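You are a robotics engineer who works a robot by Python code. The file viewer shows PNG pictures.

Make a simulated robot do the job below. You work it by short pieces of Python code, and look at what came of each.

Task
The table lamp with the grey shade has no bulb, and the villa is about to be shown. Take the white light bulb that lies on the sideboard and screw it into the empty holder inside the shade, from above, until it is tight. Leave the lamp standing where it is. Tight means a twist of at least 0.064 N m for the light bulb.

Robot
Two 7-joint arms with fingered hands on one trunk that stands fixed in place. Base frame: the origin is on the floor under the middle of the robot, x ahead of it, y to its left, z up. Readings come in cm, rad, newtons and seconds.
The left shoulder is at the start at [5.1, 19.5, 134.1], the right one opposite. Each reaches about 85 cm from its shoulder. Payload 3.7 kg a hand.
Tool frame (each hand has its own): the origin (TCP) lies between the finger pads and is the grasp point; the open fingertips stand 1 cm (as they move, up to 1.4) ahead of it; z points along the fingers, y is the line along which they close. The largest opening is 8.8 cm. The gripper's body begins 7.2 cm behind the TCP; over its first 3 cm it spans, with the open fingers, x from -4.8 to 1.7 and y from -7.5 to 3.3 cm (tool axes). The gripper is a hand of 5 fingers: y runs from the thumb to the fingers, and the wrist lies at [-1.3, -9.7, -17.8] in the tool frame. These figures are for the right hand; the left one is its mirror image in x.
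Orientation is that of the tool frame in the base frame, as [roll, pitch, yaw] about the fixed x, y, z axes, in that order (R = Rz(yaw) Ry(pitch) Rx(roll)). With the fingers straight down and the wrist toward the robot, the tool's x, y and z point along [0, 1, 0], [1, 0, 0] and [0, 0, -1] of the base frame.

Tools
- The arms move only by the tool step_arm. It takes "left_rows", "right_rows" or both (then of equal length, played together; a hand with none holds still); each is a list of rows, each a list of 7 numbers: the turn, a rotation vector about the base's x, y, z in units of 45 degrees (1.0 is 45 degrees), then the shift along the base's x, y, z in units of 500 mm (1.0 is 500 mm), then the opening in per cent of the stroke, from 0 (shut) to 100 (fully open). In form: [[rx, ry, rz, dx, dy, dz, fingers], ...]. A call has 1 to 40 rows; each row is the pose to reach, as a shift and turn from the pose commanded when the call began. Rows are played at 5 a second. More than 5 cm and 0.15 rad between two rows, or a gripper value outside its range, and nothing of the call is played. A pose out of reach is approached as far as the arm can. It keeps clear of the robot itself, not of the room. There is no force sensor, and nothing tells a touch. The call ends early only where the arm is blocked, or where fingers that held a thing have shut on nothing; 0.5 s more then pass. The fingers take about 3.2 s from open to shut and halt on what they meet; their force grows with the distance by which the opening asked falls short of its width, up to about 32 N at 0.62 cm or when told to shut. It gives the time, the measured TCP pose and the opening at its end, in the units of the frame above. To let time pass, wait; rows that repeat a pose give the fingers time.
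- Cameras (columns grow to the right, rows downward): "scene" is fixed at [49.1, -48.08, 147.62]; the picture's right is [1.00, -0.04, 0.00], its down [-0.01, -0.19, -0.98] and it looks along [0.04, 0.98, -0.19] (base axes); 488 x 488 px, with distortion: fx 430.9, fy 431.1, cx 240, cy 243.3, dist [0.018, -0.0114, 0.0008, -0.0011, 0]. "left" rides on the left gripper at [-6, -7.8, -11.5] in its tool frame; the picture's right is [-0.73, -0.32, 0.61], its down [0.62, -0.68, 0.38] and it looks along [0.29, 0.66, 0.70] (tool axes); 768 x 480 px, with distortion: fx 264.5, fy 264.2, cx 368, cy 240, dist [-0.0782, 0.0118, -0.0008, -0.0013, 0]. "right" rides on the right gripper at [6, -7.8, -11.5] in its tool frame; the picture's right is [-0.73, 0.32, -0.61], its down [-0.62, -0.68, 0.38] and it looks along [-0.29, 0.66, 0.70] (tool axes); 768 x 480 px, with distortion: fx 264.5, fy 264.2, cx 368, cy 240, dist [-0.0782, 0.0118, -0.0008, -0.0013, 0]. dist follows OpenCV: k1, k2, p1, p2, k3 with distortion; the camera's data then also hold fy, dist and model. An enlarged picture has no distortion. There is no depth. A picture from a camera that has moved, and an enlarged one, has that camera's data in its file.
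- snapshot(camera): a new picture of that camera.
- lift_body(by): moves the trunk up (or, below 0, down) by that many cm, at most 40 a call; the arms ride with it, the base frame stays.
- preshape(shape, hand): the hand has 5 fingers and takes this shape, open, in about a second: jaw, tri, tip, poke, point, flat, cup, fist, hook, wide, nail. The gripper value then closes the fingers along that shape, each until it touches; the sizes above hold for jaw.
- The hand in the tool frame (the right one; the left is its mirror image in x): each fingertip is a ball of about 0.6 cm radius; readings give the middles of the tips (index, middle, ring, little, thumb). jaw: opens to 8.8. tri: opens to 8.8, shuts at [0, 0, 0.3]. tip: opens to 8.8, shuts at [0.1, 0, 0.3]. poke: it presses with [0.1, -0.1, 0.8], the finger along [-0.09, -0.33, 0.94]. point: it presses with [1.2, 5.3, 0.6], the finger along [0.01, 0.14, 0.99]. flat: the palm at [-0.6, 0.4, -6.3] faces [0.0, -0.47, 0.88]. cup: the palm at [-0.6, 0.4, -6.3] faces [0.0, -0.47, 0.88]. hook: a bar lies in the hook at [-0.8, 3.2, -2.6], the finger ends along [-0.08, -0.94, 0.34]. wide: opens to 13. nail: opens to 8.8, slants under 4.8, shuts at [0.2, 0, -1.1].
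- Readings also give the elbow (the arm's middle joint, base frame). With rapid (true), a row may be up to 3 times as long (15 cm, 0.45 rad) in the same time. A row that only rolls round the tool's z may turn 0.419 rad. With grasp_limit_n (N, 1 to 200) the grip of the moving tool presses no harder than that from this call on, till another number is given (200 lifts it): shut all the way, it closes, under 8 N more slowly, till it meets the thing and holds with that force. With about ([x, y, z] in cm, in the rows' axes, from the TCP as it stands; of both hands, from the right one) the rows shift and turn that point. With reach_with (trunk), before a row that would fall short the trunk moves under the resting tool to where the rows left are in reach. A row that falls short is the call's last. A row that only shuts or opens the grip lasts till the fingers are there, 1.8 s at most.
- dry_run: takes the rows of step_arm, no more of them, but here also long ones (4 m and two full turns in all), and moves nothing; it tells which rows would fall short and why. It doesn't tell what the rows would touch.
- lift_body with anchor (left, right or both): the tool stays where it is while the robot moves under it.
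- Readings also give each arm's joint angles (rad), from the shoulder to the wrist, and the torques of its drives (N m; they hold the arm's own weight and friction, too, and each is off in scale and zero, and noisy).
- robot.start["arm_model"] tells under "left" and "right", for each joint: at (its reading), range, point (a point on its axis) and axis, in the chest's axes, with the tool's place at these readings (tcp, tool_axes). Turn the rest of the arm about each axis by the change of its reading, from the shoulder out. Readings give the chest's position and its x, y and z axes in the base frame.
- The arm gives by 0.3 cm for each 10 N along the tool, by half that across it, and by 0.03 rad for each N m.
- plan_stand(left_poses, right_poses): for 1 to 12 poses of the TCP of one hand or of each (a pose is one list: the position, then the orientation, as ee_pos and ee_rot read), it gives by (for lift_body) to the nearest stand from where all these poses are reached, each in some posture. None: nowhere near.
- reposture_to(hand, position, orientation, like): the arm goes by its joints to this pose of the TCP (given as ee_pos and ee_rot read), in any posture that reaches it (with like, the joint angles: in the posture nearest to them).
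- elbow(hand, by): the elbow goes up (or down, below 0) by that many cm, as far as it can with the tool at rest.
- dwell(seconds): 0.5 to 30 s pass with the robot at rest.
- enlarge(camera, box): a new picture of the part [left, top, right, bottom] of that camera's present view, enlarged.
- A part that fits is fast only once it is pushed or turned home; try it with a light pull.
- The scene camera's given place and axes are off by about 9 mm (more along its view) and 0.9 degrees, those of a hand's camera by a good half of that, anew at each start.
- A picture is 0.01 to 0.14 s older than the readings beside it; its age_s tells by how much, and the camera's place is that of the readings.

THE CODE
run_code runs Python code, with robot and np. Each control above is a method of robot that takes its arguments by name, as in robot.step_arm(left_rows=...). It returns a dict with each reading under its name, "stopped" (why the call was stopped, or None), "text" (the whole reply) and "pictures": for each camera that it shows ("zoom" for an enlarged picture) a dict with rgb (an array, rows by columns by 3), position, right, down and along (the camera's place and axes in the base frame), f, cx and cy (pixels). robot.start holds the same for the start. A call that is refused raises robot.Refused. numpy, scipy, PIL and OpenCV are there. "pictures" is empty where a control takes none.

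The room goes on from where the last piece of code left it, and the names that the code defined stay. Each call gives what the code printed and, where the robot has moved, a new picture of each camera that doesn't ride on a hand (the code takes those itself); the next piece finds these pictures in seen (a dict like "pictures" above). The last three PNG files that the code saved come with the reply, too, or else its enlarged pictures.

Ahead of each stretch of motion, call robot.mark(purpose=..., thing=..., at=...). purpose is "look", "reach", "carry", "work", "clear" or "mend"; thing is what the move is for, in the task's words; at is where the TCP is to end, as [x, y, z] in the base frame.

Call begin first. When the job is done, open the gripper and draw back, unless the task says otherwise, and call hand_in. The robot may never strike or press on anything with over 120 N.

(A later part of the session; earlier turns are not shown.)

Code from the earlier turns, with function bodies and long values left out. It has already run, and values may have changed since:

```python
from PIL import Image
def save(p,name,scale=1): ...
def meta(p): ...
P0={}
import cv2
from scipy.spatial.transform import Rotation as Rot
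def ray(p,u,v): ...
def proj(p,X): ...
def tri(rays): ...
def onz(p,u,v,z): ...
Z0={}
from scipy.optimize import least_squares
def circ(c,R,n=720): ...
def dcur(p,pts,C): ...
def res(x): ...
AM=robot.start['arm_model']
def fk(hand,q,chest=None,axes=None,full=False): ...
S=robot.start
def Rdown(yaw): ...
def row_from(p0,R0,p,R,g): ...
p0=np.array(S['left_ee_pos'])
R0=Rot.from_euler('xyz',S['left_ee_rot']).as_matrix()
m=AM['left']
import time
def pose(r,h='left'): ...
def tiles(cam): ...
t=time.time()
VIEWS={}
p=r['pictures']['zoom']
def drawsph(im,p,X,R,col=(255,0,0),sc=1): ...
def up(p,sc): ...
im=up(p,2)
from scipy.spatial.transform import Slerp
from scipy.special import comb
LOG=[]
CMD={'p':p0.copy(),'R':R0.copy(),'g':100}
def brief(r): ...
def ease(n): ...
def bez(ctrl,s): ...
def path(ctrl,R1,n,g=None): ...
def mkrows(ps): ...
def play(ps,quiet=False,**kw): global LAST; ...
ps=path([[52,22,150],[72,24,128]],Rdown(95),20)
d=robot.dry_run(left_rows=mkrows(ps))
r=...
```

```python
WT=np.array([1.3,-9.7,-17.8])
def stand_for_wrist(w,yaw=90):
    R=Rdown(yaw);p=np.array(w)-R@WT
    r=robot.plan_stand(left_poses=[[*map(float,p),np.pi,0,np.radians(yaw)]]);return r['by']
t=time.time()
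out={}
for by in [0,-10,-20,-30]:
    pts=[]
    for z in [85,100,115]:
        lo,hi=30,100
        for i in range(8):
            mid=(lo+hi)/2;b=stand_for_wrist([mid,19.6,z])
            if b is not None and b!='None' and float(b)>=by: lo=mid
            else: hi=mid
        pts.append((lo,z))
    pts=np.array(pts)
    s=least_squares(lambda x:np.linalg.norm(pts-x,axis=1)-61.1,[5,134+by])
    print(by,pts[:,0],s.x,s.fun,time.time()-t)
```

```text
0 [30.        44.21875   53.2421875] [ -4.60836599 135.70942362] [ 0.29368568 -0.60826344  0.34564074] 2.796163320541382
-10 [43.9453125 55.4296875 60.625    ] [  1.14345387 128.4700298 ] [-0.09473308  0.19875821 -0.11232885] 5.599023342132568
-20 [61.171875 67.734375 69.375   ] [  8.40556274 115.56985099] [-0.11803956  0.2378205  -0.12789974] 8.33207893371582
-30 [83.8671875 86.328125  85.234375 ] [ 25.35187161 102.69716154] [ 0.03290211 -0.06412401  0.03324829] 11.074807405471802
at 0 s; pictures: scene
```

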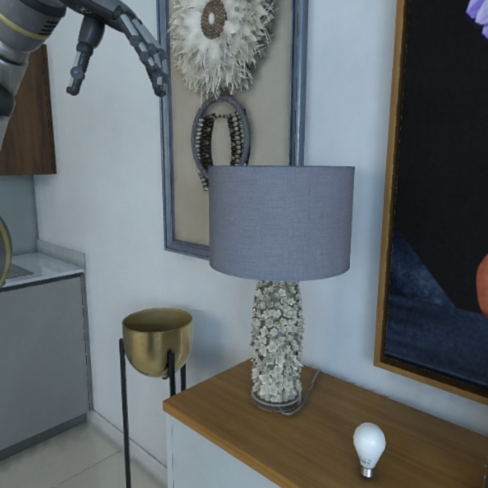

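```python
RNG=np.array(AM['left']['range'])
def chest_for(by):
    dx=max(0,(-by-4.5)*0.8);th=dx/45
    A=Rot.from_euler('y',th).as_matrix()
    return np.array([3.13+dx,0.1,134.2+by]),A.T
def swivel(pts):
    s,e,w=pts[1],pts[3],pts[5];u=(w-s)/np.linalg.norm(w-s)
    upv=np.array([0,0,1.]);upv-=u*(upv@u);upv/=np.linalg.norm(upv);lf=np.cross(upv,u)
    return np.arctan2((e-s)@lf,(e-s)@upv)   # 0 up, 90 left, 180 down
def ik(p,R,sw,q0,ch,lim=True):
    def f(q):
        t,Rt,pts=fk('left',q,ch[0],ch[1],True)
        ds=(swivel(pts)-sw+np.pi)%(2*np.pi)-np.pi
        return np.r_[t-p,20*Rot.from_matrix(Rt@R.T).as_rotvec(),3*ds]
    s=least_squares(f,np.clip(q0,RNG[:,0]+1e-3,RNG[:,1]-1e-3),bounds=(RNG[:,0],RNG[:,1]),max_nfev=100)
    return s.x,np.linalg.norm(s.fun)
def dshade(P):
    P=np.atleast_2d(P);r=np.hypot(P[:,0]-62,P[:,1]-55)
    dz=np.maximum(0,np.maximum(P[:,2]-146.3,122.7-P[:,2]));return np.hypot(r-17.3,dz)
def armpts(t,Rt,pts):
    seg=lambda a,b:a+np.outer(np.linspace(0,1,25),b-a)
    return np.vstack([seg(pts[1],pts[3]),seg(pts[3],pts[5])]),np.vstack([seg(pts[5],t+Rt@[1,0,-6]),seg(t+Rt@[1,0,-6],t+Rt@[1,5,0]),[t+Rt@[0,-5,0]],[t+Rt@[-6,-7.8,-11.5]]])
np.set_printoptions(precision=2,suppress=True,linewidth=160)
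for name,p,yaw,by in [('mid',[50,20,135],105,0),('pick',[76.5,25.8,94.4],120,-10),('rim',[47,46,158],122,5.9),('h170',[62,55,137],170,5.9),('h150',[62,55,137],150,5.9),('h128',[62,55,137],128,5.9),('h100',[62,55,137],100,5.9),('h80',[62,55,137],80,5.9)]:
  for sw in [45,90,135]:
    ch=chest_for(by);best=[]
    for q0 in ([1.6,0.6,-1.5,0.9,1.5,-1.0,0],[1.6,0.6,1.5,0.9,1.5,-1.0,0],[1.6,0.6,-1.5,0.9,-1.5,-1.0,0],[1.6,0.6,1.5,0.9,-1.5,-1.0,0]):
        q,e=ik(np.array(p),Rdown(yaw),np.radians(sw),q0,ch);best.append((e,q))
    e,q=min(best,key=lambda a:a[0]+1e-3*(a[1][5]>0)+1e-3*(a[1][1]>1.57))
    t,Rt,pts=fk('left',q,*ch,True);a,h=armpts(t,Rt,pts)
    print(name,sw,q,round(e,2),'elbow',pts[3],'clr',dshade(a).min().round(1),dshade(h).min().round(1))
```

```text
mid 45 [ 2.8   0.61 -2.57  2.    1.76 -0.99  1.29] 0.05 elbow [ 16.84  37.42 159.92] clr 25.7 16.3
mid 90 [ 2.04  0.92 -1.55  2.    1.36 -1.65  1.29] 0.0 elbow [ 25.18  44.28 144.45] clr 19.9 16.3
mid 135 [ 1.51  0.8  -0.88  2.    1.11 -2.01  1.15] 1.02 elbow [ 30.08  41.81 134.64] clr 17.2 16.2
pick 45 [ 1.82  0.37 -2.42  0.99  1.44 -0.75  1.4 ] 0.0 elbow [ 41.24  29.79 126.48] clr 13.0 19.2
pick 90 [ 1.46  0.51 -1.56  0.99  0.86 -1.1   1.21] 0.0 elbow [ 39.32  33.37 117.81] clr 13.2 19.2
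pick 135 [ 1.11  0.36 -0.7   0.99  0.29 -1.31  0.87] 0.0 elbow [ 37.71  29.64 109.15] clr 17.7 19.2
rim 45 [ 2.97  0.88 -2.57  1.33  1.8  -1.51  0.66] 1.79 elbow [ 11.52  44.14 161.85] clr 30.3 12.8
rim 90 [ 2.87  0.99 -2.32  1.36  1.64 -1.62  0.69] 0.0 elbow [ 12.58  46.15 158.96] clr 29.4 12.6
rim 135 [ 2.16  1.07 -1.21  1.37  1.16 -2.01  0.62] 0.53 elbow [ 20.    47.36 151.26] clr 23.8 12.6
h170 45 [ 2.17  0.66 -2.57  0.75  1.69 -1.36  1.32] 0.24 elbow [ 29.09  38.73 153.38] clr 8.0 7.8
h170 90 [ 1.89  0.8  -1.72  0.76  1.04 -1.62  1.26] 0.0 elbow [ 29.34  41.32 147.75] clr 5.8 7.8
h170 135 [ 1.54  0.7  -0.74  0.76  0.27 -1.8   1.03] 0.0 elbow [ 31.86  39.6  141.56] clr 3.2 7.8
h150 45 [ 2.27  0.77 -2.57  0.93  1.67 -1.18  1.07] 0.53 elbow [ 25.81  41.68 154.28] clr 8.3 7.8
h150 90 [ 1.95  0.93 -1.77  0.94  1.13 -1.45  1.02] 0.0 elbow [ 26.14  44.42 147.77] clr 6.2 7.8
h150 135 [ 1.46  0.81 -0.68  0.94  0.43 -1.71  0.77] 0.0 elbow [ 29.58  42.36 139.68] clr 3.1 7.8
h128 45 [ 2.33  0.86 -2.57  0.99  1.78 -1.01  0.66] 0.76 elbow [ 23.52  43.8  153.98] clr 8.3 7.8
h128 90 [ 2.    1.01 -1.82  1.    1.31 -1.27  0.65] 0.0 elbow [ 23.76  46.25 147.78] clr 6.5 7.8
h128 135 [ 1.42  0.89 -0.64  1.    0.65 -1.59  0.44] 0.0 elbow [ 27.62  44.29 139.11] clr 3.4 7.8
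h100 45 [ 2.3   0.9  -2.57  0.86  2.2  -0.94 -0.1 ] 0.81 elbow [ 23.3   44.54 152.91] clr 8.0 7.9
h100 90 [ 2.01  1.03 -1.85  0.88  1.68 -1.14  0.01] 0.0 elbow [ 23.25  46.61 147.77] clr 6.5 7.8
h100 135 [ 1.47  0.93 -0.68  0.88  0.99 -1.48 -0.08] 0.0 elbow [ 26.65  45.16 140.29] clr 3.9 7.8
h80 45 [ 2.17  0.83 -2.57  0.59  2.6  -1.11 -0.69] 0.56 elbow [ 26.03  43.15 151.28] clr 7.4 7.9
h80 90 [ 1.96  0.95 -1.82  0.62  1.97 -1.23 -0.54] 0.0 elbow [ 25.59  44.88 147.74] clr 6.2 7.8
h80 135 [ 1.61  0.89 -0.79  0.62  1.22 -1.48 -0.54] 0.0 elbow [ 27.73  44.03 143.04] clr 4.3 7.8
at 0 s; pictures: none, as the robot has not moved
```

```python
qs=np.array(S['left_joint angles']);ch0=(np.array(S['chest position']),np.array(S['chest axes']))
tr,Rr,ptr=fk('right',S['right_joint angles'],*ch0,True)
ra,rh=armpts(tr,Rr,ptr);rh=np.vstack([rh[:-1],[tr+Rr@[6,-7.8,-11.5]]]);RP=np.vstack([ra,rh])
for p,yaw in [([45,25,135],105),([50,22,132],110),([55,22,128],115),([62,22,122],120),([68,23,118],120),([72,24,116],120),([45,25,120],115)]:
  for sw in [70,90]:
    q,e=ik(np.array(p),Rdown(yaw),np.radians(sw),[1.9,0.7,-1.8,1.5,1.3,-1.2,1.2],ch0)
    T=[];ca=[];chh=[];cr=[];dev=[]
    for s in np.linspace(0,1,21):
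        t,Rt,pts=fk('left',qs+(q-qs)*s,*ch0,True);a,h=armpts(t,Rt,pts);T.append(t);ca.append(dshade(a).min());chh.append(dshade(h).min())
        cr.append(np.linalg.norm(np.vstack([a,h])[:,None]-RP[None],axis=2).min())
        u=np.array(p)-p0;u/=np.linalg.norm(u);dev.append(np.linalg.norm(np.cross(t-p0,u)))
    print(p,sw,q,round(e,2),'arm',round(min(ca),1),'hand',round(min(chh),1),'right',round(min(cr),1),'dev',round(max(dev),1),np.array(T)[[5,10,15]].round(0).tolist())
```

```text
[45, 25, 135] 70 [ 2.8   0.98 -2.39  2.15  1.6  -1.28  1.26] 0.0 arm 14.4 hand 4.1 right 14.4 dev 21.2 [[29.0, 48.0, 152.0], [38.0, 43.0, 140.0], [45.0, 28.0, 136.0]]
[45, 25, 135] 90 [ 2.27  1.12 -1.73  2.15  1.45 -1.6   1.24] 0.0 arm 16.2 hand 4.6 right 14.7 dev 21.5 [[28.0, 47.0, 154.0], [34.0, 46.0, 141.0], [42.0, 35.0, 136.0]]
[50, 22, 132] 70 [ 2.46  0.89 -2.15  2.04  1.46 -1.35  1.42] 0.0 arm 10.6 hand 1.7 right 14.9 dev 22.9 [[30.0, 48.0, 152.0], [40.0, 44.0, 138.0], [49.0, 29.0, 133.0]]
[50, 22, 132] 90 [ 1.99  0.97 -1.58  2.04  1.3  -1.66  1.36] 0.0 arm 11.6 hand 1.8 right 15.0 dev 23.5 [[29.0, 47.0, 153.0], [37.0, 47.0, 139.0], [46.0, 35.0, 133.0]]
[55, 22, 128] 70 [ 2.25  0.82 -2.09  1.9   1.35 -1.35  1.49] 0.0 arm 6.1 hand 0.0 right 17.1 dev 24.5 [[31.0, 50.0, 151.0], [42.0, 46.0, 135.0], [52.0, 30.0, 129.0]]
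[55, 22, 128] 90 [ 1.85  0.89 -1.56  1.9   1.16 -1.63  1.4 ] 0.0 arm 6.7 hand 0.0 right 17.1 dev 25.4 [[31.0, 49.0, 152.0], [39.0, 49.0, 136.0], [50.0, 36.0, 129.0]]
[62, 22, 122] 70 [ 2.01  0.7  -2.03  1.63  1.23 -1.3   1.51] 0.0 arm 0.7 hand 0.0 right 18.3 dev 27.1 [[33.0, 51.0, 150.0], [45.0, 49.0, 131.0], [57.0, 32.0, 122.0]]
[62, 22, 122] 90 [ 1.69  0.75 -1.57  1.63  1.02 -1.54  1.4 ] 0.0 arm 0.9 hand 0.0 right 18.3 dev 28.4 [[32.0, 51.0, 151.0], [42.0, 52.0, 133.0], [55.0, 38.0, 123.0]]
[68, 23, 118] 70 [ 1.85  0.59 -1.99  1.34  1.21 -1.19  1.39] 0.0 arm 0.0 hand 0.0 right 18.3 dev 29.5 [[34.0, 53.0, 150.0], [47.0, 52.0, 128.0], [60.0, 35.0, 117.0]]
[68, 23, 118] 90 [ 1.6   0.63 -1.57  1.34  0.97 -1.39  1.28] 0.0 arm 0.2 hand 0.0 right 18.3 dev 31.0 [[33.0, 53.0, 151.0], [45.0, 55.0, 130.0], [59.0, 40.0, 118.0]]
[72, 24, 116] 70 [ 1.76  0.5  -1.97  1.09  1.24 -1.11  1.26] 0.0 arm 0.0 hand 0.0 right 18.3 dev 31.3 [[35.0, 55.0, 149.0], [49.0, 54.0, 126.0], [62.0, 37.0, 113.0]]
[72, 24, 116] 90 [ 1.57  0.53 -1.57  1.09  0.98 -1.28  1.17] 0.0 arm 0.1 hand 0.0 right 18.3 dev 32.9 [[34.0, 55.0, 151.0], [47.0, 57.0, 128.0], [61.0, 42.0, 115.0]]
[45, 25, 120] 70 [ 2.36  1.04 -2.34  2.33  1.13 -1.33  1.73] 0.0 arm 11.7 hand 2.5 right 18.3 dev 22.0 [[30.0, 49.0, 150.0], [39.0, 46.0, 132.0], [46.0, 31.0, 124.0]]
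[45, 25, 120] 90 [ 1.71  1.17 -1.59  2.33  1.03 -1.62  1.57] 0.0 arm 13.0 hand 3.3 right 18.3 dev 21.8 [[30.0, 47.0, 151.0], [36.0, 48.0, 135.0], [42.0, 38.0, 124.0]]
at 0 s; pictures: none, as the robot has not moved
```

```python
for p,yaw in [([45,27,155],105),([45,27,150],105),([50,26,153],105),([55,25,152],110),([60,24,150],110),([42,26,145],105),([38,26,140],100),([36,25,135],100),([40,28,155],100)]:
  for sw in [80,100,120]:
    q,e=ik(np.array(p),Rdown(yaw),np.radians(sw),[1.9,0.7,-1.8,1.5,1.3,-1.2,1.2],ch0)
    T=[];ca=[];chh=[];cr=[];dev=[]
    for s in np.linspace(0,1,21):
        t,Rt,pts=fk('left',qs+(q-qs)*s,*ch0,True);a,h=armpts(t,Rt,pts);T.append(t);ca.append(dshade(a).min());chh.append(dshade(h).min())
        cr.append(np.linalg.norm(np.vstack([a,h])[:,None]-RP[None],axis=2).min())
        u=np.array(p)-p0;u/=np.linalg.norm(u);dev.append(np.linalg.norm(np.cross(t-p0,u)))
    print(p,sw,q,round(e,2),'arm',round(min(ca),1),'hand',round(min(chh),1),'right',round(min(cr),1),'dev',round(max(dev),1),np.array(T)[[5,10,15]].round(0).tolist())
```

```text
[45, 27, 155] 80 [ 2.81  0.82 -2.06  1.58  1.85 -1.64  0.86] 0.0 arm 17.3 hand 3.1 right 13.4 dev 24.6 [[26.0, 49.0, 155.0], [36.0, 47.0, 146.0], [45.0, 33.0, 148.0]]
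[45, 27, 155] 100 [ 2.46  0.88 -1.54  1.58  1.62 -1.9   0.9 ] 0.0 arm 19.1 hand 2.9 right 13.4 dev 25.3 [[26.0, 49.0, 156.0], [33.0, 49.0, 146.0], [43.0, 38.0, 147.0]]
[45, 27, 155] 120 [ 2.3   0.86 -1.3   1.58  1.51 -2.01  0.9 ] 0.58 arm 19.1 hand 2.7 right 13.5 dev 25.5 [[25.0, 49.0, 156.0], [33.0, 50.0, 147.0], [42.0, 40.0, 147.0]]
[45, 27, 150] 80 [ 2.8   0.9  -2.1   1.75  1.8  -1.58  0.95] 0.0 arm 17.5 hand 3.9 right 13.3 dev 23.2 [[26.0, 49.0, 155.0], [36.0, 46.0, 145.0], [44.0, 33.0, 145.0]]
[45, 27, 150] 100 [ 2.38  0.97 -1.52  1.75  1.59 -1.85  0.99] 0.0 arm 19.2 hand 3.8 right 13.3 dev 23.8 [[26.0, 48.0, 156.0], [33.0, 49.0, 146.0], [42.0, 38.0, 145.0]]
[45, 27, 150] 120 [ 2.12  0.94 -1.18  1.76  1.47 -2.01  0.98] 0.44 arm 19.2 hand 3.7 right 13.4 dev 23.9 [[26.0, 47.0, 156.0], [32.0, 49.0, 146.0], [41.0, 40.0, 144.0]]
[50, 26, 153] 80 [ 2.63  0.78 -1.96  1.5   1.75 -1.61  0.86] 0.0 arm 14.3 hand 0.5 right 14.4 dev 25.9 [[27.0, 50.0, 155.0], [38.0, 48.0, 144.0], [48.0, 34.0, 146.0]]
[50, 26, 153] 100 [ 2.31  0.81 -1.47  1.5   1.51 -1.86  0.88] 0.0 arm 15.6 hand 0.0 right 14.4 dev 26.7 [[27.0, 50.0, 156.0], [36.0, 51.0, 145.0], [47.0, 39.0, 145.0]]
[50, 26, 153] 120 [ 2.11  0.78 -1.15  1.5   1.34 -2.01  0.85] 0.38 arm 15.4 hand 0.0 right 14.4 dev 27.2 [[27.0, 49.0, 156.0], [35.0, 52.0, 145.0], [46.0, 41.0, 145.0]]
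[55, 25, 152] 80 [ 2.47  0.68 -1.87  1.34  1.64 -1.63  0.9 ] 0.0 arm 10.7 hand 0.1 right 15.6 dev 27.8 [[28.0, 51.0, 154.0], [40.0, 50.0, 143.0], [52.0, 35.0, 143.0]]
[55, 25, 152] 100 [ 2.2   0.7  -1.41  1.34  1.37 -1.86  0.89] 0.0 arm 11.6 hand 0.0 right 15.6 dev 29.0 [[28.0, 51.0, 155.0], [38.0, 52.0, 143.0], [51.0, 39.0, 143.0]]
[55, 25, 152] 120 [ 2.02  0.65 -1.1   1.34  1.16 -2.01  0.84] 0.3 arm 11.3 hand 0.0 right 15.7 dev 29.9 [[27.0, 51.0, 155.0], [37.0, 53.0, 143.0], [50.0, 41.0, 142.0]]
[60, 24, 150] 80 [ 2.34  0.59 -1.82  1.18  1.57 -1.58  0.86] 0.0 arm 6.6 hand 0.0 right 17.6 dev 29.8 [[29.0, 52.0, 154.0], [43.0, 51.0, 141.0], [56.0, 35.0, 140.0]]
[60, 24, 150] 100 [ 2.12  0.6  -1.39  1.18  1.29 -1.78  0.83] 0.0 arm 7.5 hand 0.0 right 17.6 dev 31.1 [[29.0, 52.0, 155.0], [40.0, 54.0, 141.0], [54.0, 39.0, 140.0]]
[60, 24, 150] 120 [ 1.91  0.53 -0.99  1.18  0.97 -1.97  0.74] 0.0 arm 7.1 hand 0.0 right 17.6 dev 32.6 [[28.0, 53.0, 155.0], [39.0, 56.0, 141.0], [54.0, 42.0, 139.0]]
[42, 26, 145] 80 [ 2.86  1.   -2.16  2.    1.77 -1.54  1.09] 0.0 arm 19.0 hand 6.3 right 12.7 dev 21.6 [[26.0, 47.0, 154.0], [35.0, 44.0, 144.0], [42.0, 31.0, 143.0]]
[42, 26, 145] 100 [ 2.32  1.07 -1.49  2.    1.6  -1.84  1.13] 0.0 arm 20.9 hand 6.7 right 12.7 dev 21.5 [[26.0, 46.0, 156.0], [32.0, 47.0, 145.0], [39.0, 36.0, 143.0]]
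[42, 26, 145] 120 [ 2.    1.03 -1.1   2.    1.5  -2.01  1.12] 0.46 arm 21.0 hand 6.8 right 12.8 dev 21.3 [[26.0, 45.0, 156.0], [31.0, 47.0, 145.0], [38.0, 38.0, 142.0]]
[38, 26, 140] 80 [ 2.97  1.14 -2.26  2.23  1.75 -1.49  1.11] 0.24 arm 21.1 hand 8.5 right 14.4 dev 20.1 [[26.0, 47.0, 154.0], [33.0, 43.0, 143.0], [39.0, 30.0, 141.0]]
[38, 26, 140] 100 [ 2.38  1.23 -1.58  2.23  1.65 -1.74  1.14] 0.0 arm 23.0 hand 9.5 right 14.4 dev 19.3 [[26.0, 45.0, 155.0], [30.0, 45.0, 144.0], [36.0, 35.0, 140.0]]
[38, 26, 140] 120 [ 1.75  1.14 -0.85  2.23  1.54 -2.01  1.15] 0.17 arm 23.6 hand 10.1 right 14.4 dev 17.8 [[27.0, 43.0, 156.0], [29.0, 44.0, 145.0], [35.0, 37.0, 140.0]]
[36, 25, 135] 80 [ 2.97  1.21 -2.32  2.41  1.67 -1.47  1.24] 0.23 arm 21.5 hand 9.5 right 15.8 dev 19.4 [[26.0, 46.0, 153.0], [32.0, 43.0, 141.0], [37.0, 30.0, 138.0]]
[36, 25, 135] 100 [ 2.22  1.3  -1.49  2.41  1.59 -1.72  1.25] 0.0 arm 23.7 hand 10.9 right 15.9 dev 17.9 [[26.0, 44.0, 155.0], [30.0, 44.0, 143.0], [35.0, 34.0, 137.0]]
[36, 25, 135] 120 [ 1.5   1.16 -0.67  2.41  1.51 -2.01  1.25] 0.16 arm 24.2 hand 11.6 right 15.9 dev 15.9 [[27.0, 42.0, 155.0], [30.0, 42.0, 144.0], [34.0, 35.0, 137.0]]
[40, 28, 155] 80 [ 2.97  0.91 -2.13  1.7   1.93 -1.66  0.8 ] 0.28 arm 20.6 hand 5.9 right 10.9 dev 23.0 [[25.0, 48.0, 155.0], [34.0, 46.0, 147.0], [41.0, 33.0, 149.0]]
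[40, 28, 155] 100 [ 2.67  0.98 -1.71  1.7   1.78 -1.84  0.86] 0.0 arm 22.3 hand 6.1 right 11.0 dev 23.4 [[25.0, 48.0, 156.0], [31.0, 48.0, 147.0], [39.0, 37.0, 149.0]]
[40, 28, 155] 120 [ 2.39  0.97 -1.33  1.7   1.65 -2.01  0.88] 0.4 arm 22.8 hand 6.2 right 11.0 dev 23.4 [[24.0, 47.0, 157.0], [30.0, 49.0, 148.0], [38.0, 39.0, 148.0]]
at 0 s; pictures: none, as the robot has not moved
```

```python
for p,yaw in [([37,25,132],100),([38,24,130],105),([38,22,130],95),([39,22,126],100),([40,20,128],95),([38,22,134],90),([36,28,132],105)]:
  for sw in [100,110,120]:
    q,e=ik(np.array(p),Rdown(yaw),np.radians(sw),[1.9,0.7,-1.8,1.5,1.3,-1.2,1.2],ch0)
    T=[];ca=[];chh=[];cr=[];dev=[]
    for s in np.linspace(0,1,21):
        t,Rt,pts=fk('left',qs+(q-qs)*s,*ch0,True);a,h=armpts(t,Rt,pts);T.append(t);ca.append(dshade(a).min());chh.append(dshade(h).min())
        cr.append(np.linalg.norm(np.vstack([a,h])[:,None]-RP[None],axis=2).min())
        u=np.array(p)-p0;u/=np.linalg.norm(u);dev.append(np.linalg.norm(np.cross(t-p0,u)))
    print(p,sw,q,round(e,2),'arm',round(min(ca),1),'hand',round(min(chh),1),'right',round(min(cr),1),'dev',round(max(dev),1),np.array(T)[[5,10,15]].round(0).tolist())
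```

```text
[37, 25, 132] 100 [ 2.02  1.31 -1.38  2.45  1.49 -1.7   1.27] 0.0 arm 22.4 hand 9.9 right 17.8 dev 17.8 [[27.0, 44.0, 154.0], [31.0, 44.0, 142.0], [36.0, 35.0, 135.0]]
[37, 25, 132] 110 [ 1.52  1.24 -0.84  2.45  1.44 -1.87  1.25] 0.0 arm 22.8 hand 10.3 right 17.8 dev 16.2 [[28.0, 42.0, 154.0], [31.0, 43.0, 143.0], [35.0, 36.0, 135.0]]
[37, 25, 132] 120 [ 1.29  1.14 -0.56  2.45  1.4  -2.01  1.22] 0.09 arm 22.7 hand 10.5 right 17.8 dev 15.8 [[28.0, 42.0, 154.0], [31.0, 43.0, 143.0], [35.0, 36.0, 135.0]]
[38, 24, 130] 100 [ 1.8   1.24 -1.24  2.46  1.39 -1.78  1.4 ] 0.0 arm 20.9 hand 9.3 right 18.2 dev 18.0 [[28.0, 44.0, 154.0], [32.0, 44.0, 141.0], [37.0, 35.0, 133.0]]
[38, 24, 130] 110 [ 1.42  1.16 -0.81  2.46  1.34 -1.95  1.36] 0.0 arm 21.0 hand 9.6 right 18.2 dev 17.1 [[29.0, 43.0, 153.0], [32.0, 43.0, 141.0], [36.0, 35.0, 133.0]]
[38, 24, 130] 120 [ 1.32  1.12 -0.69  2.46  1.32 -2.01  1.34] 0.33 arm 20.9 hand 9.7 right 18.3 dev 17.0 [[29.0, 42.0, 153.0], [32.0, 43.0, 141.0], [36.0, 36.0, 133.0]]
[38, 22, 130] 100 [ 1.79  1.23 -1.23  2.47  1.42 -1.69  1.28] 0.0 arm 20.9 hand 9.0 right 17.7 dev 18.3 [[28.0, 43.0, 154.0], [32.0, 43.0, 141.0], [37.0, 34.0, 133.0]]
[38, 22, 130] 110 [ 1.43  1.15 -0.82  2.47  1.37 -1.86  1.25] 0.0 arm 21.0 hand 9.4 right 17.7 dev 17.5 [[29.0, 42.0, 154.0], [32.0, 43.0, 141.0], [37.0, 34.0, 133.0]]
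[38, 22, 130] 120 [ 1.23  1.03 -0.57  2.47  1.32 -2.01  1.21] 0.05 arm 20.6 hand 9.6 right 17.7 dev 17.4 [[29.0, 42.0, 153.0], [32.0, 43.0, 141.0], [36.0, 34.0, 133.0]]
[39, 22, 126] 100 [ 1.58  1.2  -1.16  2.5   1.26 -1.73  1.38] 0.0 arm 19.0 hand 7.9 right 18.3 dev 18.9 [[29.0, 44.0, 153.0], [33.0, 44.0, 139.0], [38.0, 35.0, 130.0]]
[39, 22, 126] 110 [ 1.25  1.11 -0.78  2.5   1.2  -1.89  1.32] 0.0 arm 18.9 hand 8.2 right 18.3 dev 18.3 [[30.0, 43.0, 152.0], [33.0, 44.0, 139.0], [38.0, 35.0, 129.0]]
[39, 22, 126] 120 [ 1.08  1.02 -0.59  2.5   1.15 -2.01  1.26] 0.13 arm 18.6 hand 8.3 right 18.3 dev 18.2 [[30.0, 43.0, 152.0], [33.0, 43.0, 138.0], [37.0, 35.0, 129.0]]
[40, 20, 128] 100 [ 1.66  1.13 -1.18  2.44  1.31 -1.71  1.32] 0.0 arm 18.5 hand 7.4 right 18.3 dev 19.7 [[29.0, 44.0, 153.0], [34.0, 44.0, 139.0], [39.0, 33.0, 131.0]]
[40, 20, 128] 110 [ 1.36  1.05 -0.85  2.44  1.25 -1.87  1.27] 0.0 arm 18.4 hand 7.8 right 18.3 dev 19.3 [[30.0, 43.0, 153.0], [34.0, 43.0, 139.0], [39.0, 34.0, 131.0]]
[40, 20, 128] 120 [ 1.19  0.95 -0.64  2.44  1.2  -2.01  1.22] 0.08 arm 18.1 hand 8.0 right 18.3 dev 19.4 [[30.0, 43.0, 152.0], [34.0, 43.0, 139.0], [38.0, 34.0, 130.0]]
[38, 22, 134] 100 [ 2.01  1.23 -1.33  2.38  1.55 -1.65  1.15] 0.0 arm 21.9 hand 9.3 right 15.2 dev 18.5 [[28.0, 44.0, 155.0], [32.0, 43.0, 143.0], [37.0, 33.0, 137.0]]
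[38, 22, 134] 110 [ 1.63  1.16 -0.9   2.38  1.5  -1.82  1.14] 0.0 arm 22.2 hand 9.8 right 15.2 dev 17.6 [[28.0, 43.0, 155.0], [32.0, 43.0, 143.0], [36.0, 34.0, 136.0]]
[38, 22, 134] 120 [ 1.39  1.04 -0.61  2.38  1.44 -1.98  1.12] 0.0 arm 21.9 hand 10.1 right 15.2 dev 17.4 [[28.0, 42.0, 154.0], [31.0, 42.0, 143.0], [36.0, 34.0, 136.0]]
[36, 28, 132] 100 [ 2.29  1.4  -1.66  2.46  1.5  -1.69  1.26] 0.0 arm 22.8 hand 10.4 right 18.3 dev 18.0 [[26.0, 45.0, 154.0], [29.0, 45.0, 142.0], [35.0, 37.0, 135.0]]
[36, 28, 132] 110 [ 1.5   1.35 -0.81  2.46  1.45 -1.86  1.24] 0.0 arm 23.9 hand 10.8 right 18.3 dev 14.8 [[28.0, 42.0, 155.0], [30.0, 43.0, 144.0], [34.0, 38.0, 136.0]]
[36, 28, 132] 120 [ 1.2   1.24 -0.46  2.46  1.41 -2.01  1.22] 0.07 arm 23.8 hand 11.0 right 18.3 dev 14.0 [[28.0, 41.0, 155.0], [30.0, 43.0, 144.0], [34.0, 37.0, 136.0]]
at 0 s; pictures: none, as the robot has not moved
```

```python
tgt=np.array([37,26,133.]);q,e=ik(tgt,Rdown(100),np.radians(110),[1.6,1.2,-0.9,2.4,1.4,-1.8,1.2],ch0);print(q,e)
robot.mark(purpose='reach',thing='white light bulb',at=[76.5,25.8,94.4])
try:
    r=robot.reposture_to(hand='left',position=tgt.tolist(),orientation=[np.pi,0,float(np.radians(100))],like=[float(x) for x in q])
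    brief(r);LAST=r;print(r['text'][-300:])
    CMD['p'],CMD['R']=tgt,Rdown(100)
    f=robot.snapshot(camera='left')['pictures']['left'];save(f,'l.png',1.5)
    VIEWS['L1']=dict(cam='left',tiles=tiles('left'),full=f,read=r)
except robot.Refused as ex: print('refused',ex)
```

```text
[ 1.58  1.28 -0.87  2.42  1.47 -1.85  1.21] 3.3311194872628156e-14
  stopped None
  time_s 3.1
  left_ee_pos [36.87, 25.89, 133.03]
  left_ee_rot [3.139, -0.005, 1.748]
  left_gripper_width 8.77
  left_fingertips [[-0.53, 4.92, 0.26], [0.92, 5.02, 0.23], [2.27, 5.0, -0.03], [3.61, 4.81, -1.67], [0.02, -5.03, 0.05]]
  left_joint angles [1.557, 1.267, -0.84, 2.423, 1.464, -1.866, 1.206]
  left_joint torques [9.31, 0.33, 4.8, -3.04, -0.31, 0.5, 0.04]
  left_elbow [17.04, 50.64, 136.16]
  right_ee_pos [36.19, 5.02, 155.68]
  chest position [3.13, 0.11, 134.15]
  trunk travel left (down, up) [-35.7, 5.9]
, -1.232, 1.52, -1.401, 1.95, -1.766]
right_joint torques: [10.21, 3.12, 4.59, -3.17, -0.51, -0.24, 0.09]
right_elbow: [26.93, -23.53, 159.36]
trunk travel left (down, up): [-35.7, 5.9]
chest position: [3.13, 0.11, 134.15]
chest axes: [[1.0, 0.0, -0.0039], [0.0, 1.0, -0.0001], [0.0039, 0.0001, 1.0]]
at 3 s; pictures: scene, l.png
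```

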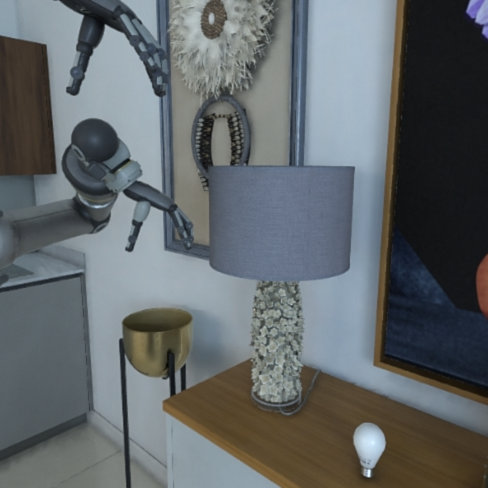

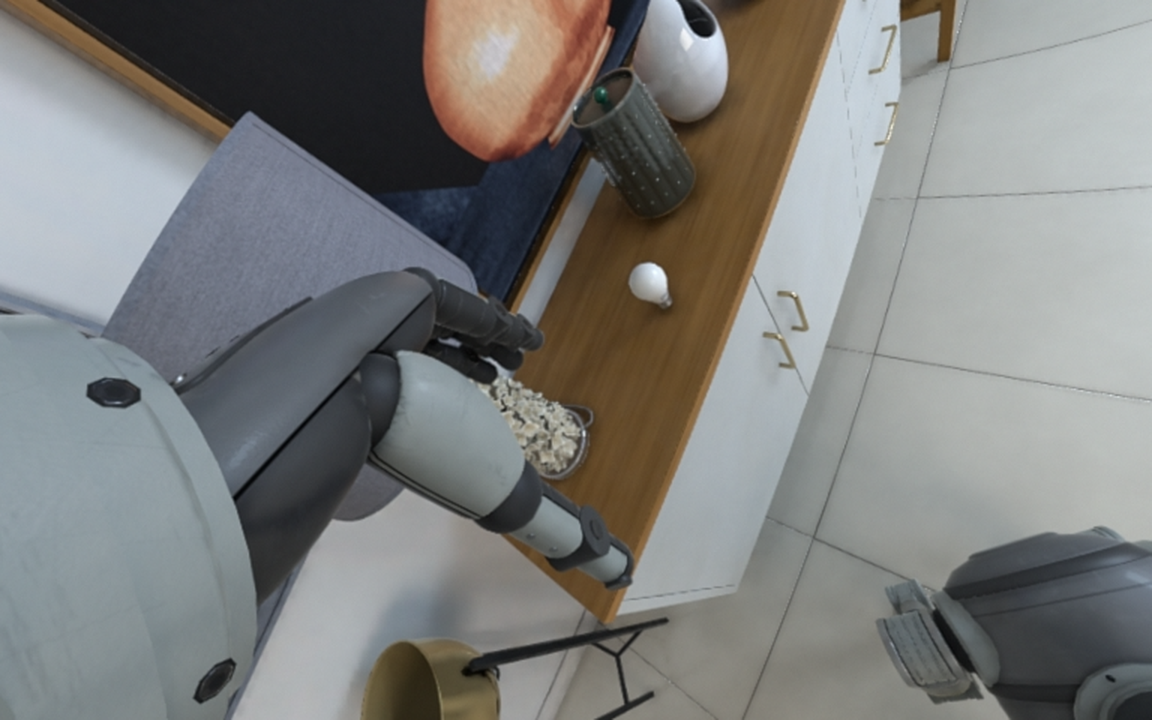

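```python
rz=robot.enlarge(camera='scene',box=[30,100,210,280]);pz=rz['pictures']['zoom'];Z0['hand1']=(pz,LAST)
im=up(pz,2);pp,RR=pose(LAST)
for tp in LAST['left_fingertips']: drawsph(im,pz,pp+RR@np.array(tp),0.6,sc=2)
drawsph(im,pz,pp+RR@WT,4,sc=2);drawsph(im,pz,np.array(LAST['left_elbow']),5,sc=2)
Image.fromarray(im).save('arm.png')
r=robot.lift_body(by=-10);brief(r);print(r['chest axes']);LAST=r
CMD['p'],CMD['R']=pose(r)
ps=path([[62,20,120],[75,24.5,112],[76.3,25.4,102]],Rdown(120),20)
d=robot.dry_run(left_rows=mkrows(ps)+[row_from(CMD['p'],CMD['R'],[76.7,25.5,94.2],Rdown(120),100)]);print(d['text'])
```

```text
stopped None
  time_s 5.0
  left_ee_pos [37.42, 26.06, 122.78]
  left_ee_rot [-3.132, -0.005, 1.746]
  left_gripper_width 8.77
  left_fingertips [[-0.53, 4.92, 0.26], [0.92, 5.02, 0.23], [2.27, 5.0, -0.03], [3.61, 4.81, -1.67], [0.02, -5.03, 0.05]]
  left_joint angles [1.489, 1.234, -0.49, 2.51, 1.567, -2.018, 1.26]
  left_joint torques [8.79, 2.31, 3.44, -3.45, -0.42, 0.45, 0.01]
  left_elbow [21.92, 50.76, 123.64]
  right_ee_pos [36.06, 4.91, 145.79]
  chest position [7.49, 0.06, 124.12]
  trunk travel left (down, up) [-25.7, 15.9]
[[0.9885, 0.0, -0.1513], [0.0, 1.0, 0.0], [0.1513, 0.0, 0.9885]]
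every row is in reach
left fingertips at the last pose, as now bent (base frame): [[81.2, 27.5, 93.9], [80.6, 28.7, 93.8], [79.9, 30.0, 94.1], [79.1, 31.0, 95.7], [72.4, 23.0, 94.0]]
at 5 s; pictures: scene, arm.png
```

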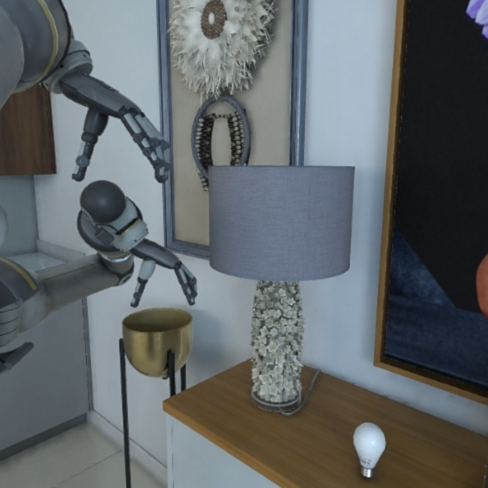

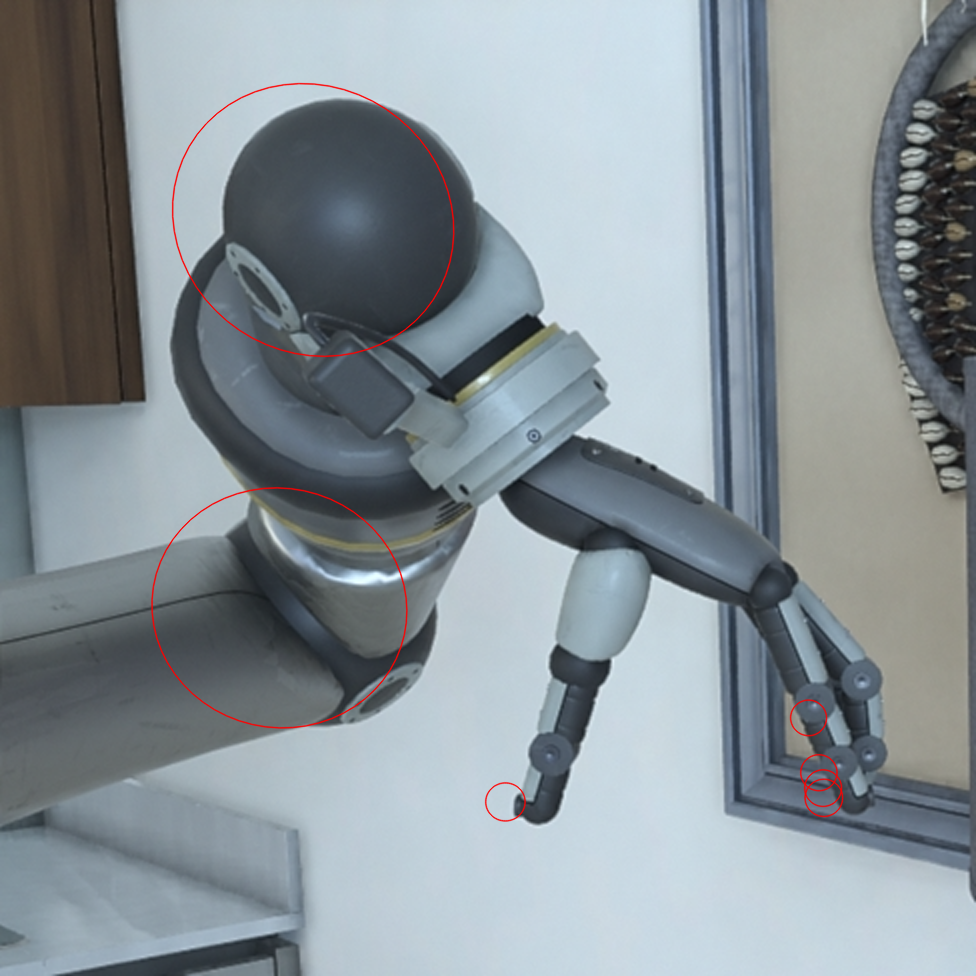

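```python
f=robot.snapshot(camera='left')['pictures']['left'];VIEWS['L2']=dict(cam='left',tiles=tiles('left'),full=f,read=LAST)
f=robot.snapshot(camera='right')['pictures']['right'];VIEWS['R2']=dict(cam='right',tiles=tiles('right'),full=f,read=LAST)
r=play(ps)
f=robot.snapshot(camera='left')['pictures']['left'];save(f,'l.png',1.5)
VIEWS['L3']=dict(cam='left',tiles=tiles('left'),full=f,read=r)
rz=robot.enlarge(camera='scene',box=[290,348,430,488]);pz=rz['pictures']['zoom'];Z0['pre_s']=(pz,r);save(pz,'s.png',2)
rz=robot.enlarge(camera='right',box=[150,80,350,205]);pz=rz['pictures']['zoom'];Z0['pre_r']=(pz,r);save(pz,'r.png',1.5)
```

```text
stopped None
  time_s 9.2
  left_ee_pos [76.21, 25.35, 101.94]
  left_ee_rot [-3.138, 0.003, 2.091]
  left_gripper_width 8.77
  left_fingertips [[-0.53, 4.92, 0.26], [0.92, 5.02, 0.23], [2.27, 5.0, -0.03], [3.61, 4.81, -1.67], [0.02, -5.03, 0.05]]
  left_joint angles [1.494, 0.538, -1.243, 1.089, 0.744, -1.328, 1.072]
  left_joint torques [22.73, 1.27, 5.65, 1.33, -0.42, 0.49, 0.09]
  left_elbow [39.11, 34.14, 117.58]
  right_ee_pos [36.19, 4.97, 145.83]
  chest position [7.61, 0.0, 124.04]
  trunk travel left (down, up) [-25.7, 15.9]
at 9 s; pictures: scene, l.png, s.png, r.png
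```

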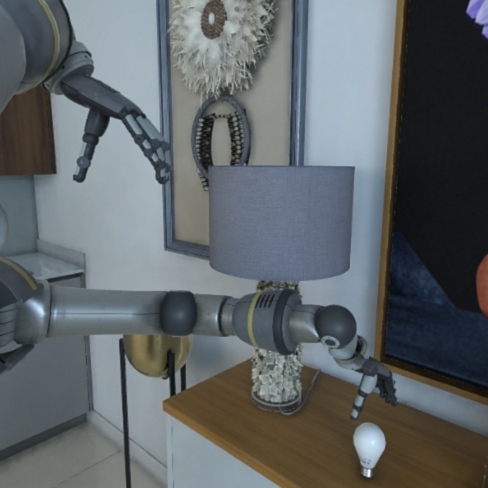

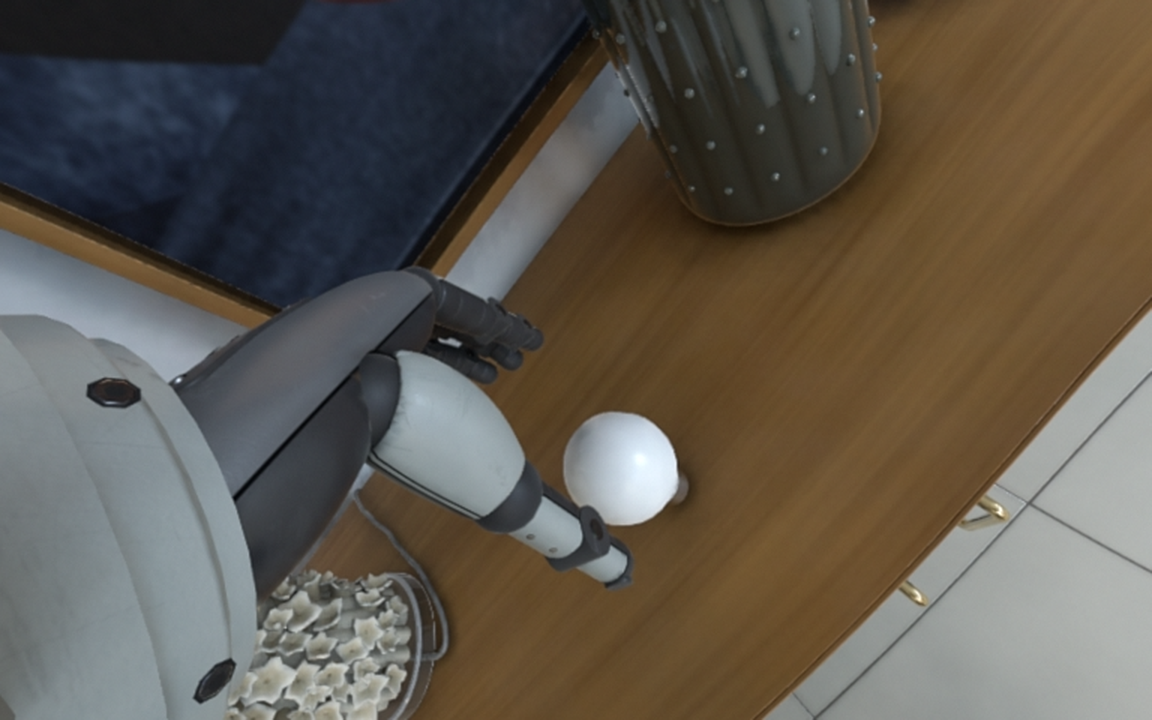

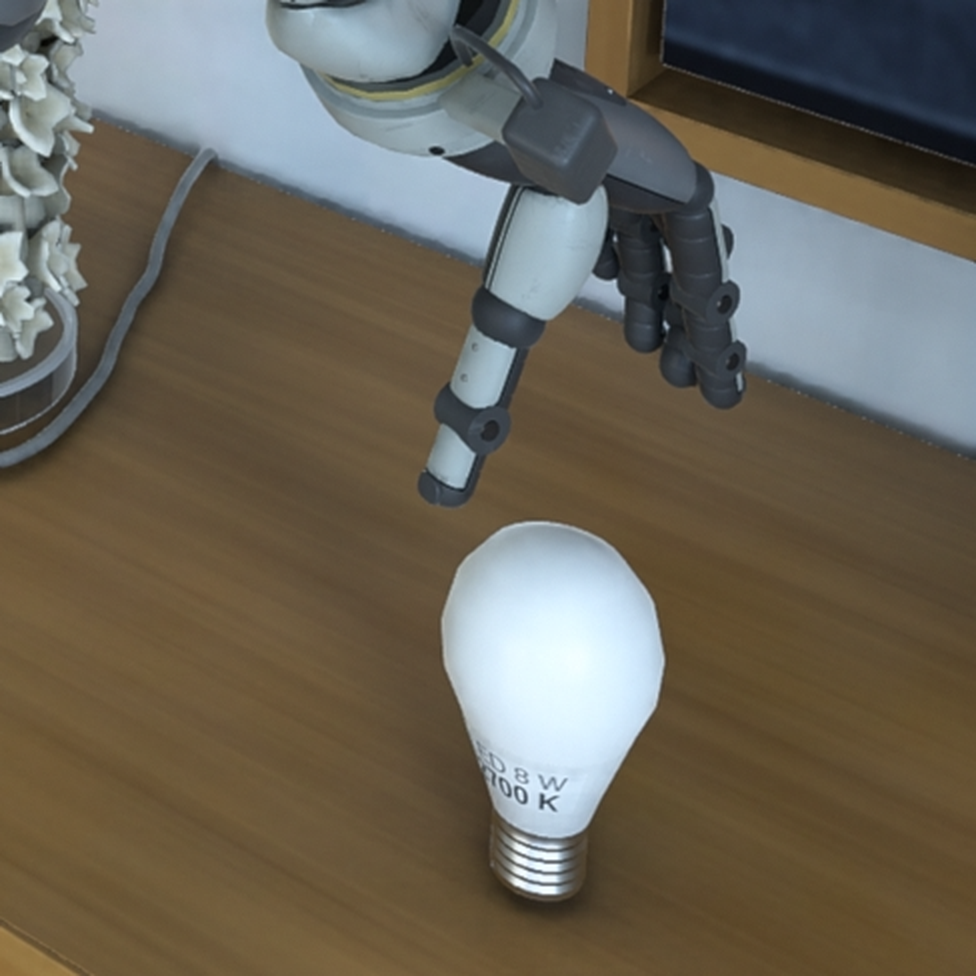

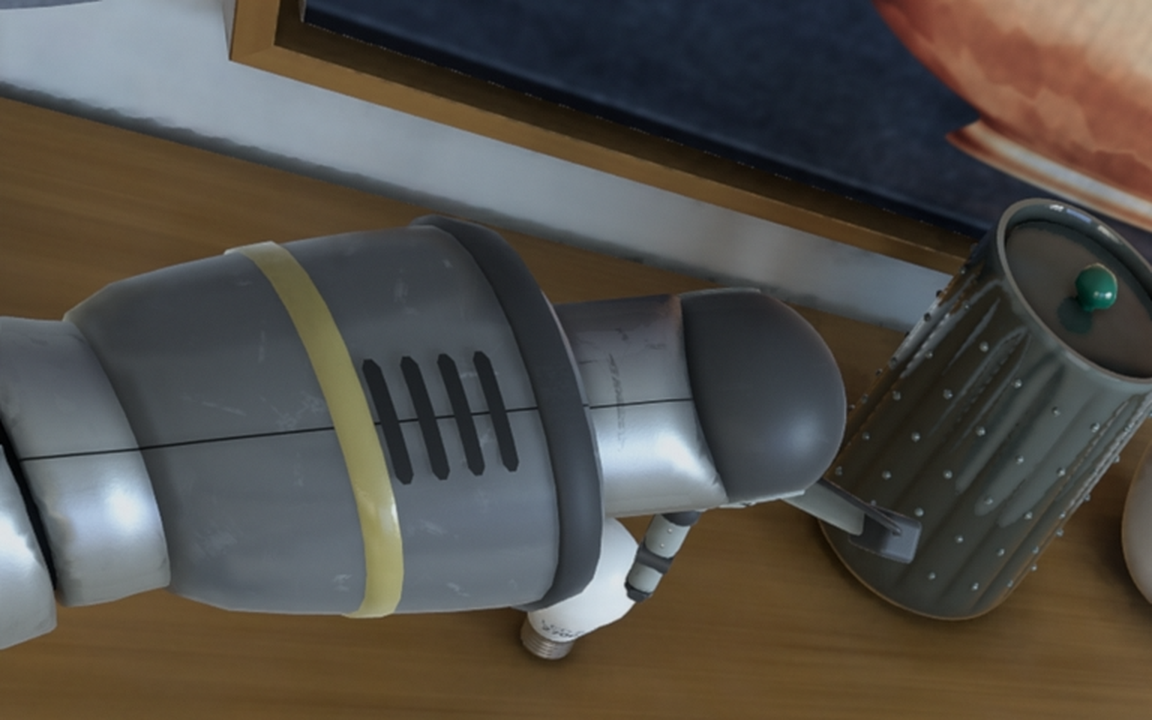

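```python
f=robot.snapshot(camera='right')['pictures']['right']
sift=cv2.SIFT_create(nfeatures=2500,contrastThreshold=0.015)
HANDMASK=np.zeros((480,768),np.uint8)
cv2.fillPoly(HANDMASK,[(np.array([(0,300),(100,320),(170,360),(300,280),(420,255),(555,320),(550,370),(500,395),(545,470),(650,545),(640,600),(540,580),(365,480),(330,570),(265,620),(240,720),(0,720)])/1.5).astype(np.int32)],1)
def camR(p):
    M=np.array([p['right'],p['down'],p['along']],float).T;U,_,Vt=np.linalg.svd(M);return U@Vt
def feats(v):
    XY=[];D=[]
    for p in v['tiles']:
        g=cv2.cvtColor(np.asarray(p['rgb']).astype(np.uint8),cv2.COLOR_RGB2GRAY)
        k,d=sift.detectAndCompute(g,None)
        if d is None: continue
        uv=np.array([a.pt for a in k]);XY.append((uv-[p['cx'],p['cy']])/p['f']);D.append(d)
    XY=np.vstack(XY);D=np.vstack(D);D=np.sqrt(D/(D.sum(1,keepdims=True)+1e-9)).astype(np.float32)
    F=v['full'];W=np.c_[XY,np.ones(len(XY))]@camR(F).T
    uv=np.round(proj(F,F['position']+W*50)).astype(int)
    ok=(uv[:,0]>=0)&(uv[:,1]>=0)&(uv[:,0]<F['rgb'].shape[1])&(uv[:,1]<F['rgb'].shape[0])
    if v['cam']=='left': ok[ok]&=HANDMASK[uv[ok,1],uv[ok,0]]==0
    if v['cam']=='right': ok[ok]&=HANDMASK[uv[ok,1],np.clip(740-uv[ok,0],0,767)]==0
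    v['xy']=XY[ok];v['d']=D[ok];W=W[ok];v['w']=W/np.linalg.norm(W,axis=1,keepdims=True)
def match(a,b):
    A,B=VIEWS[a],VIEWS[b]
    t=np.array(B['full']['position'])-A['full']['position'];t/=np.linalg.norm(t)
    n=np.cross(t,A['w']);n/=np.linalg.norm(n,axis=1,keepdims=True)
    Sm=A['d']@B['d'].T
    Sm[np.abs(n.astype(np.float32)@B['w'].T.astype(np.float32))>0.035]=0
    j=Sm.argmax(1);i=np.arange(len(j));s1=Sm[i,j].copy()
    near=(B['w'][j].astype(np.float32)@B['w'].T.astype(np.float32))>np.cos(0.006)
    Sm[near]=0;s2=Sm.max(1)
    ok=np.sqrt(np.maximum(2-2*s1,0))<0.7*np.sqrt(np.maximum(2-2*s2,0))
    i,j=i[ok],j[ok]
    if len(i)<15: return np.zeros((0,2),int)
    E,m=cv2.findEssentialMat(A['xy'][i],B['xy'][j],np.eye(3),cv2.RANSAC,0.9999,0.0015)
    m=m.ravel()>0
    return np.c_[i[m],j[m]]
t=time.time()
for k,v in VIEWS.items():
    if 'xy' not in v: feats(v);print(k,len(v['xy']))
MAT={}
import itertools
for a,b in itertools.combinations(VIEWS,2):
    MAT[a,b]=match(a,b);print(a,b,len(MAT[a,b]),end='; ')
print(time.time()-t)
```

```text
L0 4649
R0 5859
S0 6083
L1 4303
L2 4827
R2 5412
L3 2082
L0 R0 301; L0 S0 16; L0 L1 298; L0 L2 192; L0 R2 164; L0 L3 234; R0 S0 127; R0 L1 200; R0 L2 123; R0 R2 1493; R0 L3 81; S0 L1 68; S0 L2 87; S0 R2 70; S0 L3 176; L1 L2 581; L1 R2 161; L1 L3 44; L2 R2 124; L2 L3 76; R2 L3 32; 7.627268075942993
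at 9 s; pictures: none, as the robot has not moved
```

```python
CAMS=['left','right','scene']
def ba(keys,verbose=True):
    keys=list(keys);rs=np.random.RandomState(0)
    prs=[(a,b,m[rs.permutation(len(m))[:200]]) for (a,b),m in MAT.items() if a in keys and b in keys and len(m)>=30]
    def cams(x):
        out={}
        for n,k in enumerate(keys):
            v=VIEWS[k];c=CAMS.index(v['cam']);m=x[6*c:6*c+6];e=x[18+6*n:24+6*n]
            R=camR(v['full'])
            out[k]=(np.array(v['full']['position'])+R@m[:3]+e[:3],R@Rot.from_rotvec(m[3:]+e[3:]).as_matrix())
        return out
    def f(x,raw=False):
        C=cams(x);res=[]
        for a,b,m in prs:
            wa=np.c_[VIEWS[a]['xy'][m[:,0]],np.ones(len(m))]@C[a][1].T;wb=np.c_[VIEWS[b]['xy'][m[:,1]],np.ones(len(m))]@C[b][1].T
            wa/=np.linalg.norm(wa,axis=1,keepdims=True);wb/=np.linalg.norm(wb,axis=1,keepdims=True)
            t=C[b][0]-C[a][0];t/=np.linalg.norm(t);na=np.cross(t,wa);nb=np.cross(t,wb)
            res.append((na*wb).sum(1)/np.sqrt((na**2).sum(1)+(nb**2).sum(1)))
        if raw: return res
        r=np.concatenate(res)/SIG;r=np.sign(r)*np.sqrt(np.log1p(r*r))*0.7
        pri=np.concatenate([x[0:3]/0.3,x[3:6]/0.006,x[6:9]/0.3,x[9:12]/0.006,x[12:15]/0.7,x[15:18]/0.012]+[np.r_[x[18+6*n:21+6*n]/0.04,x[21+6*n:24+6*n]/0.001] for n in range(len(keys))])
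        return np.r_[r,pri]
    x=np.zeros(18+6*len(keys))
    for SIG in [0.01,0.003,0.0007]:
        s=least_squares(f,x,x_scale=np.tile([.1,.1,.1,.001,.001,.001],len(x)//6),max_nfev=40);x=s.x
    if verbose:
        cov=np.linalg.inv(s.jac.T@s.jac);sd=np.sqrt(np.diag(cov))
        for c in range(3): print(CAMS[c],x[6*c:6*c+3],np.degrees(x[6*c+3:6*c+6]),'sd',sd[6*c:6*c+3],np.degrees(sd[6*c+3:6*c+6]))
        for n,k in enumerate(keys): print(k,x[18+6*n:21+6*n],np.degrees(x[21+6*n:24+6*n]))
        print([(a+b,round(float(np.median(np.abs(r)))*1e3,2)) for (a,b,m),r in zip(prs,f(x,True))])
    return {CAMS[c]:x[6*c:6*c+6] for c in range(3)},cams(x)
MOUNT,CV=ba(VIEWS)
def fix(p,cam=None,view=None):
    q=dict(p)
    if view: o,R=CV[view]
    else:
        R=camR(p);m=MOUNT[cam];o=np.array(p['position'])+R@m[:3];R=R@Rot.from_rotvec(m[3:]).as_matrix()
    q['position']=o;q['right'],q['down'],q['along']=R.T;return q
def best_tile(k,X):
    v=VIEWS[k];best=None
    for p in v['tiles']:
        q=fix(p,view=k);u=proj(q,X)[0];h,w=p['rgb'].shape[:2];m=min(u[0],u[1],w-u[0],h-u[1])
        if best is None or m>best[0]: best=(m,q)
    return best[1]
g,e=tri([ray(fix(Z0['scene'],view='S0'),247,192),ray(fix(Z0['left'],view='L0'),381,237),ray(fix(Z0['right'],view='R0'),393,231),ray(fix(VIEWS['L3']['full'],view='L3'),620.5/1.5,467/1.5)]);print('globe',g,e)
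```

```text
left [-0.11  0.81  0.02] [-0.25 -0.15 -0.74] sd [0.19 0.18 0.19] [0.08 0.07 0.11]
right [-0.67 -0.56 -0.94] [ 0.47  0.18 -0.49] sd [0.19 0.18 0.2 ] [0.08 0.08 0.12]
scene [ 0.99  0.51 -0.29] [ 0.12 -1.39 -0.32] sd [0.29 0.29 0.23] [0.16 0.15 0.09]
L0 [-0.05  0.09  0.05] [-0.18 -0.04  0.05]
R0 [-0.05  0.05  0.09] [ 0.05 -0.04  0.  ]
S0 [ 0. -0. -0.] [ 0.   -0.01 -0.  ]
L1 [ 0.   -0.03 -0.05] [-0.15  0.01  0.08]
L2 [ 0.16 -0.05  0.03] [-0.06  0.11  0.03]
R2 [ 0.05 -0.03 -0.08] [-0.03  0.05 -0.01]
L3 [-0.11 -0.02 -0.04] [ 0.37 -0.08 -0.19]
[('L0R0', 0.3), ('L0L1', 0.28), ('L0L2', 0.28), ('L0R2', 0.28), ('L0L3', 5.69), ('R0S0', 0.17), ('R0L1', 0.23), ('R0L2', 0.3), ('R0R2', 0.2), ('R0L3', 8.39), ('S0L1', 0.28), ('S0L2', 0.37), ('S0R2', 0.16), ('S0L3', 6.91), ('L1L2', 0.14), ('L1R2', 0.22), ('L1L3', 1.11), ('L2R2', 0.44), ('L2L3', 0.48), ('R2L3', 2.04)]
globe [76.18 27.08 93.86] [0.2460276714750619, 0.008624740390793475, 0.09887983360106758, 0.2775221036610754]
at 9 s; pictures: none, as the robot has not moved
```

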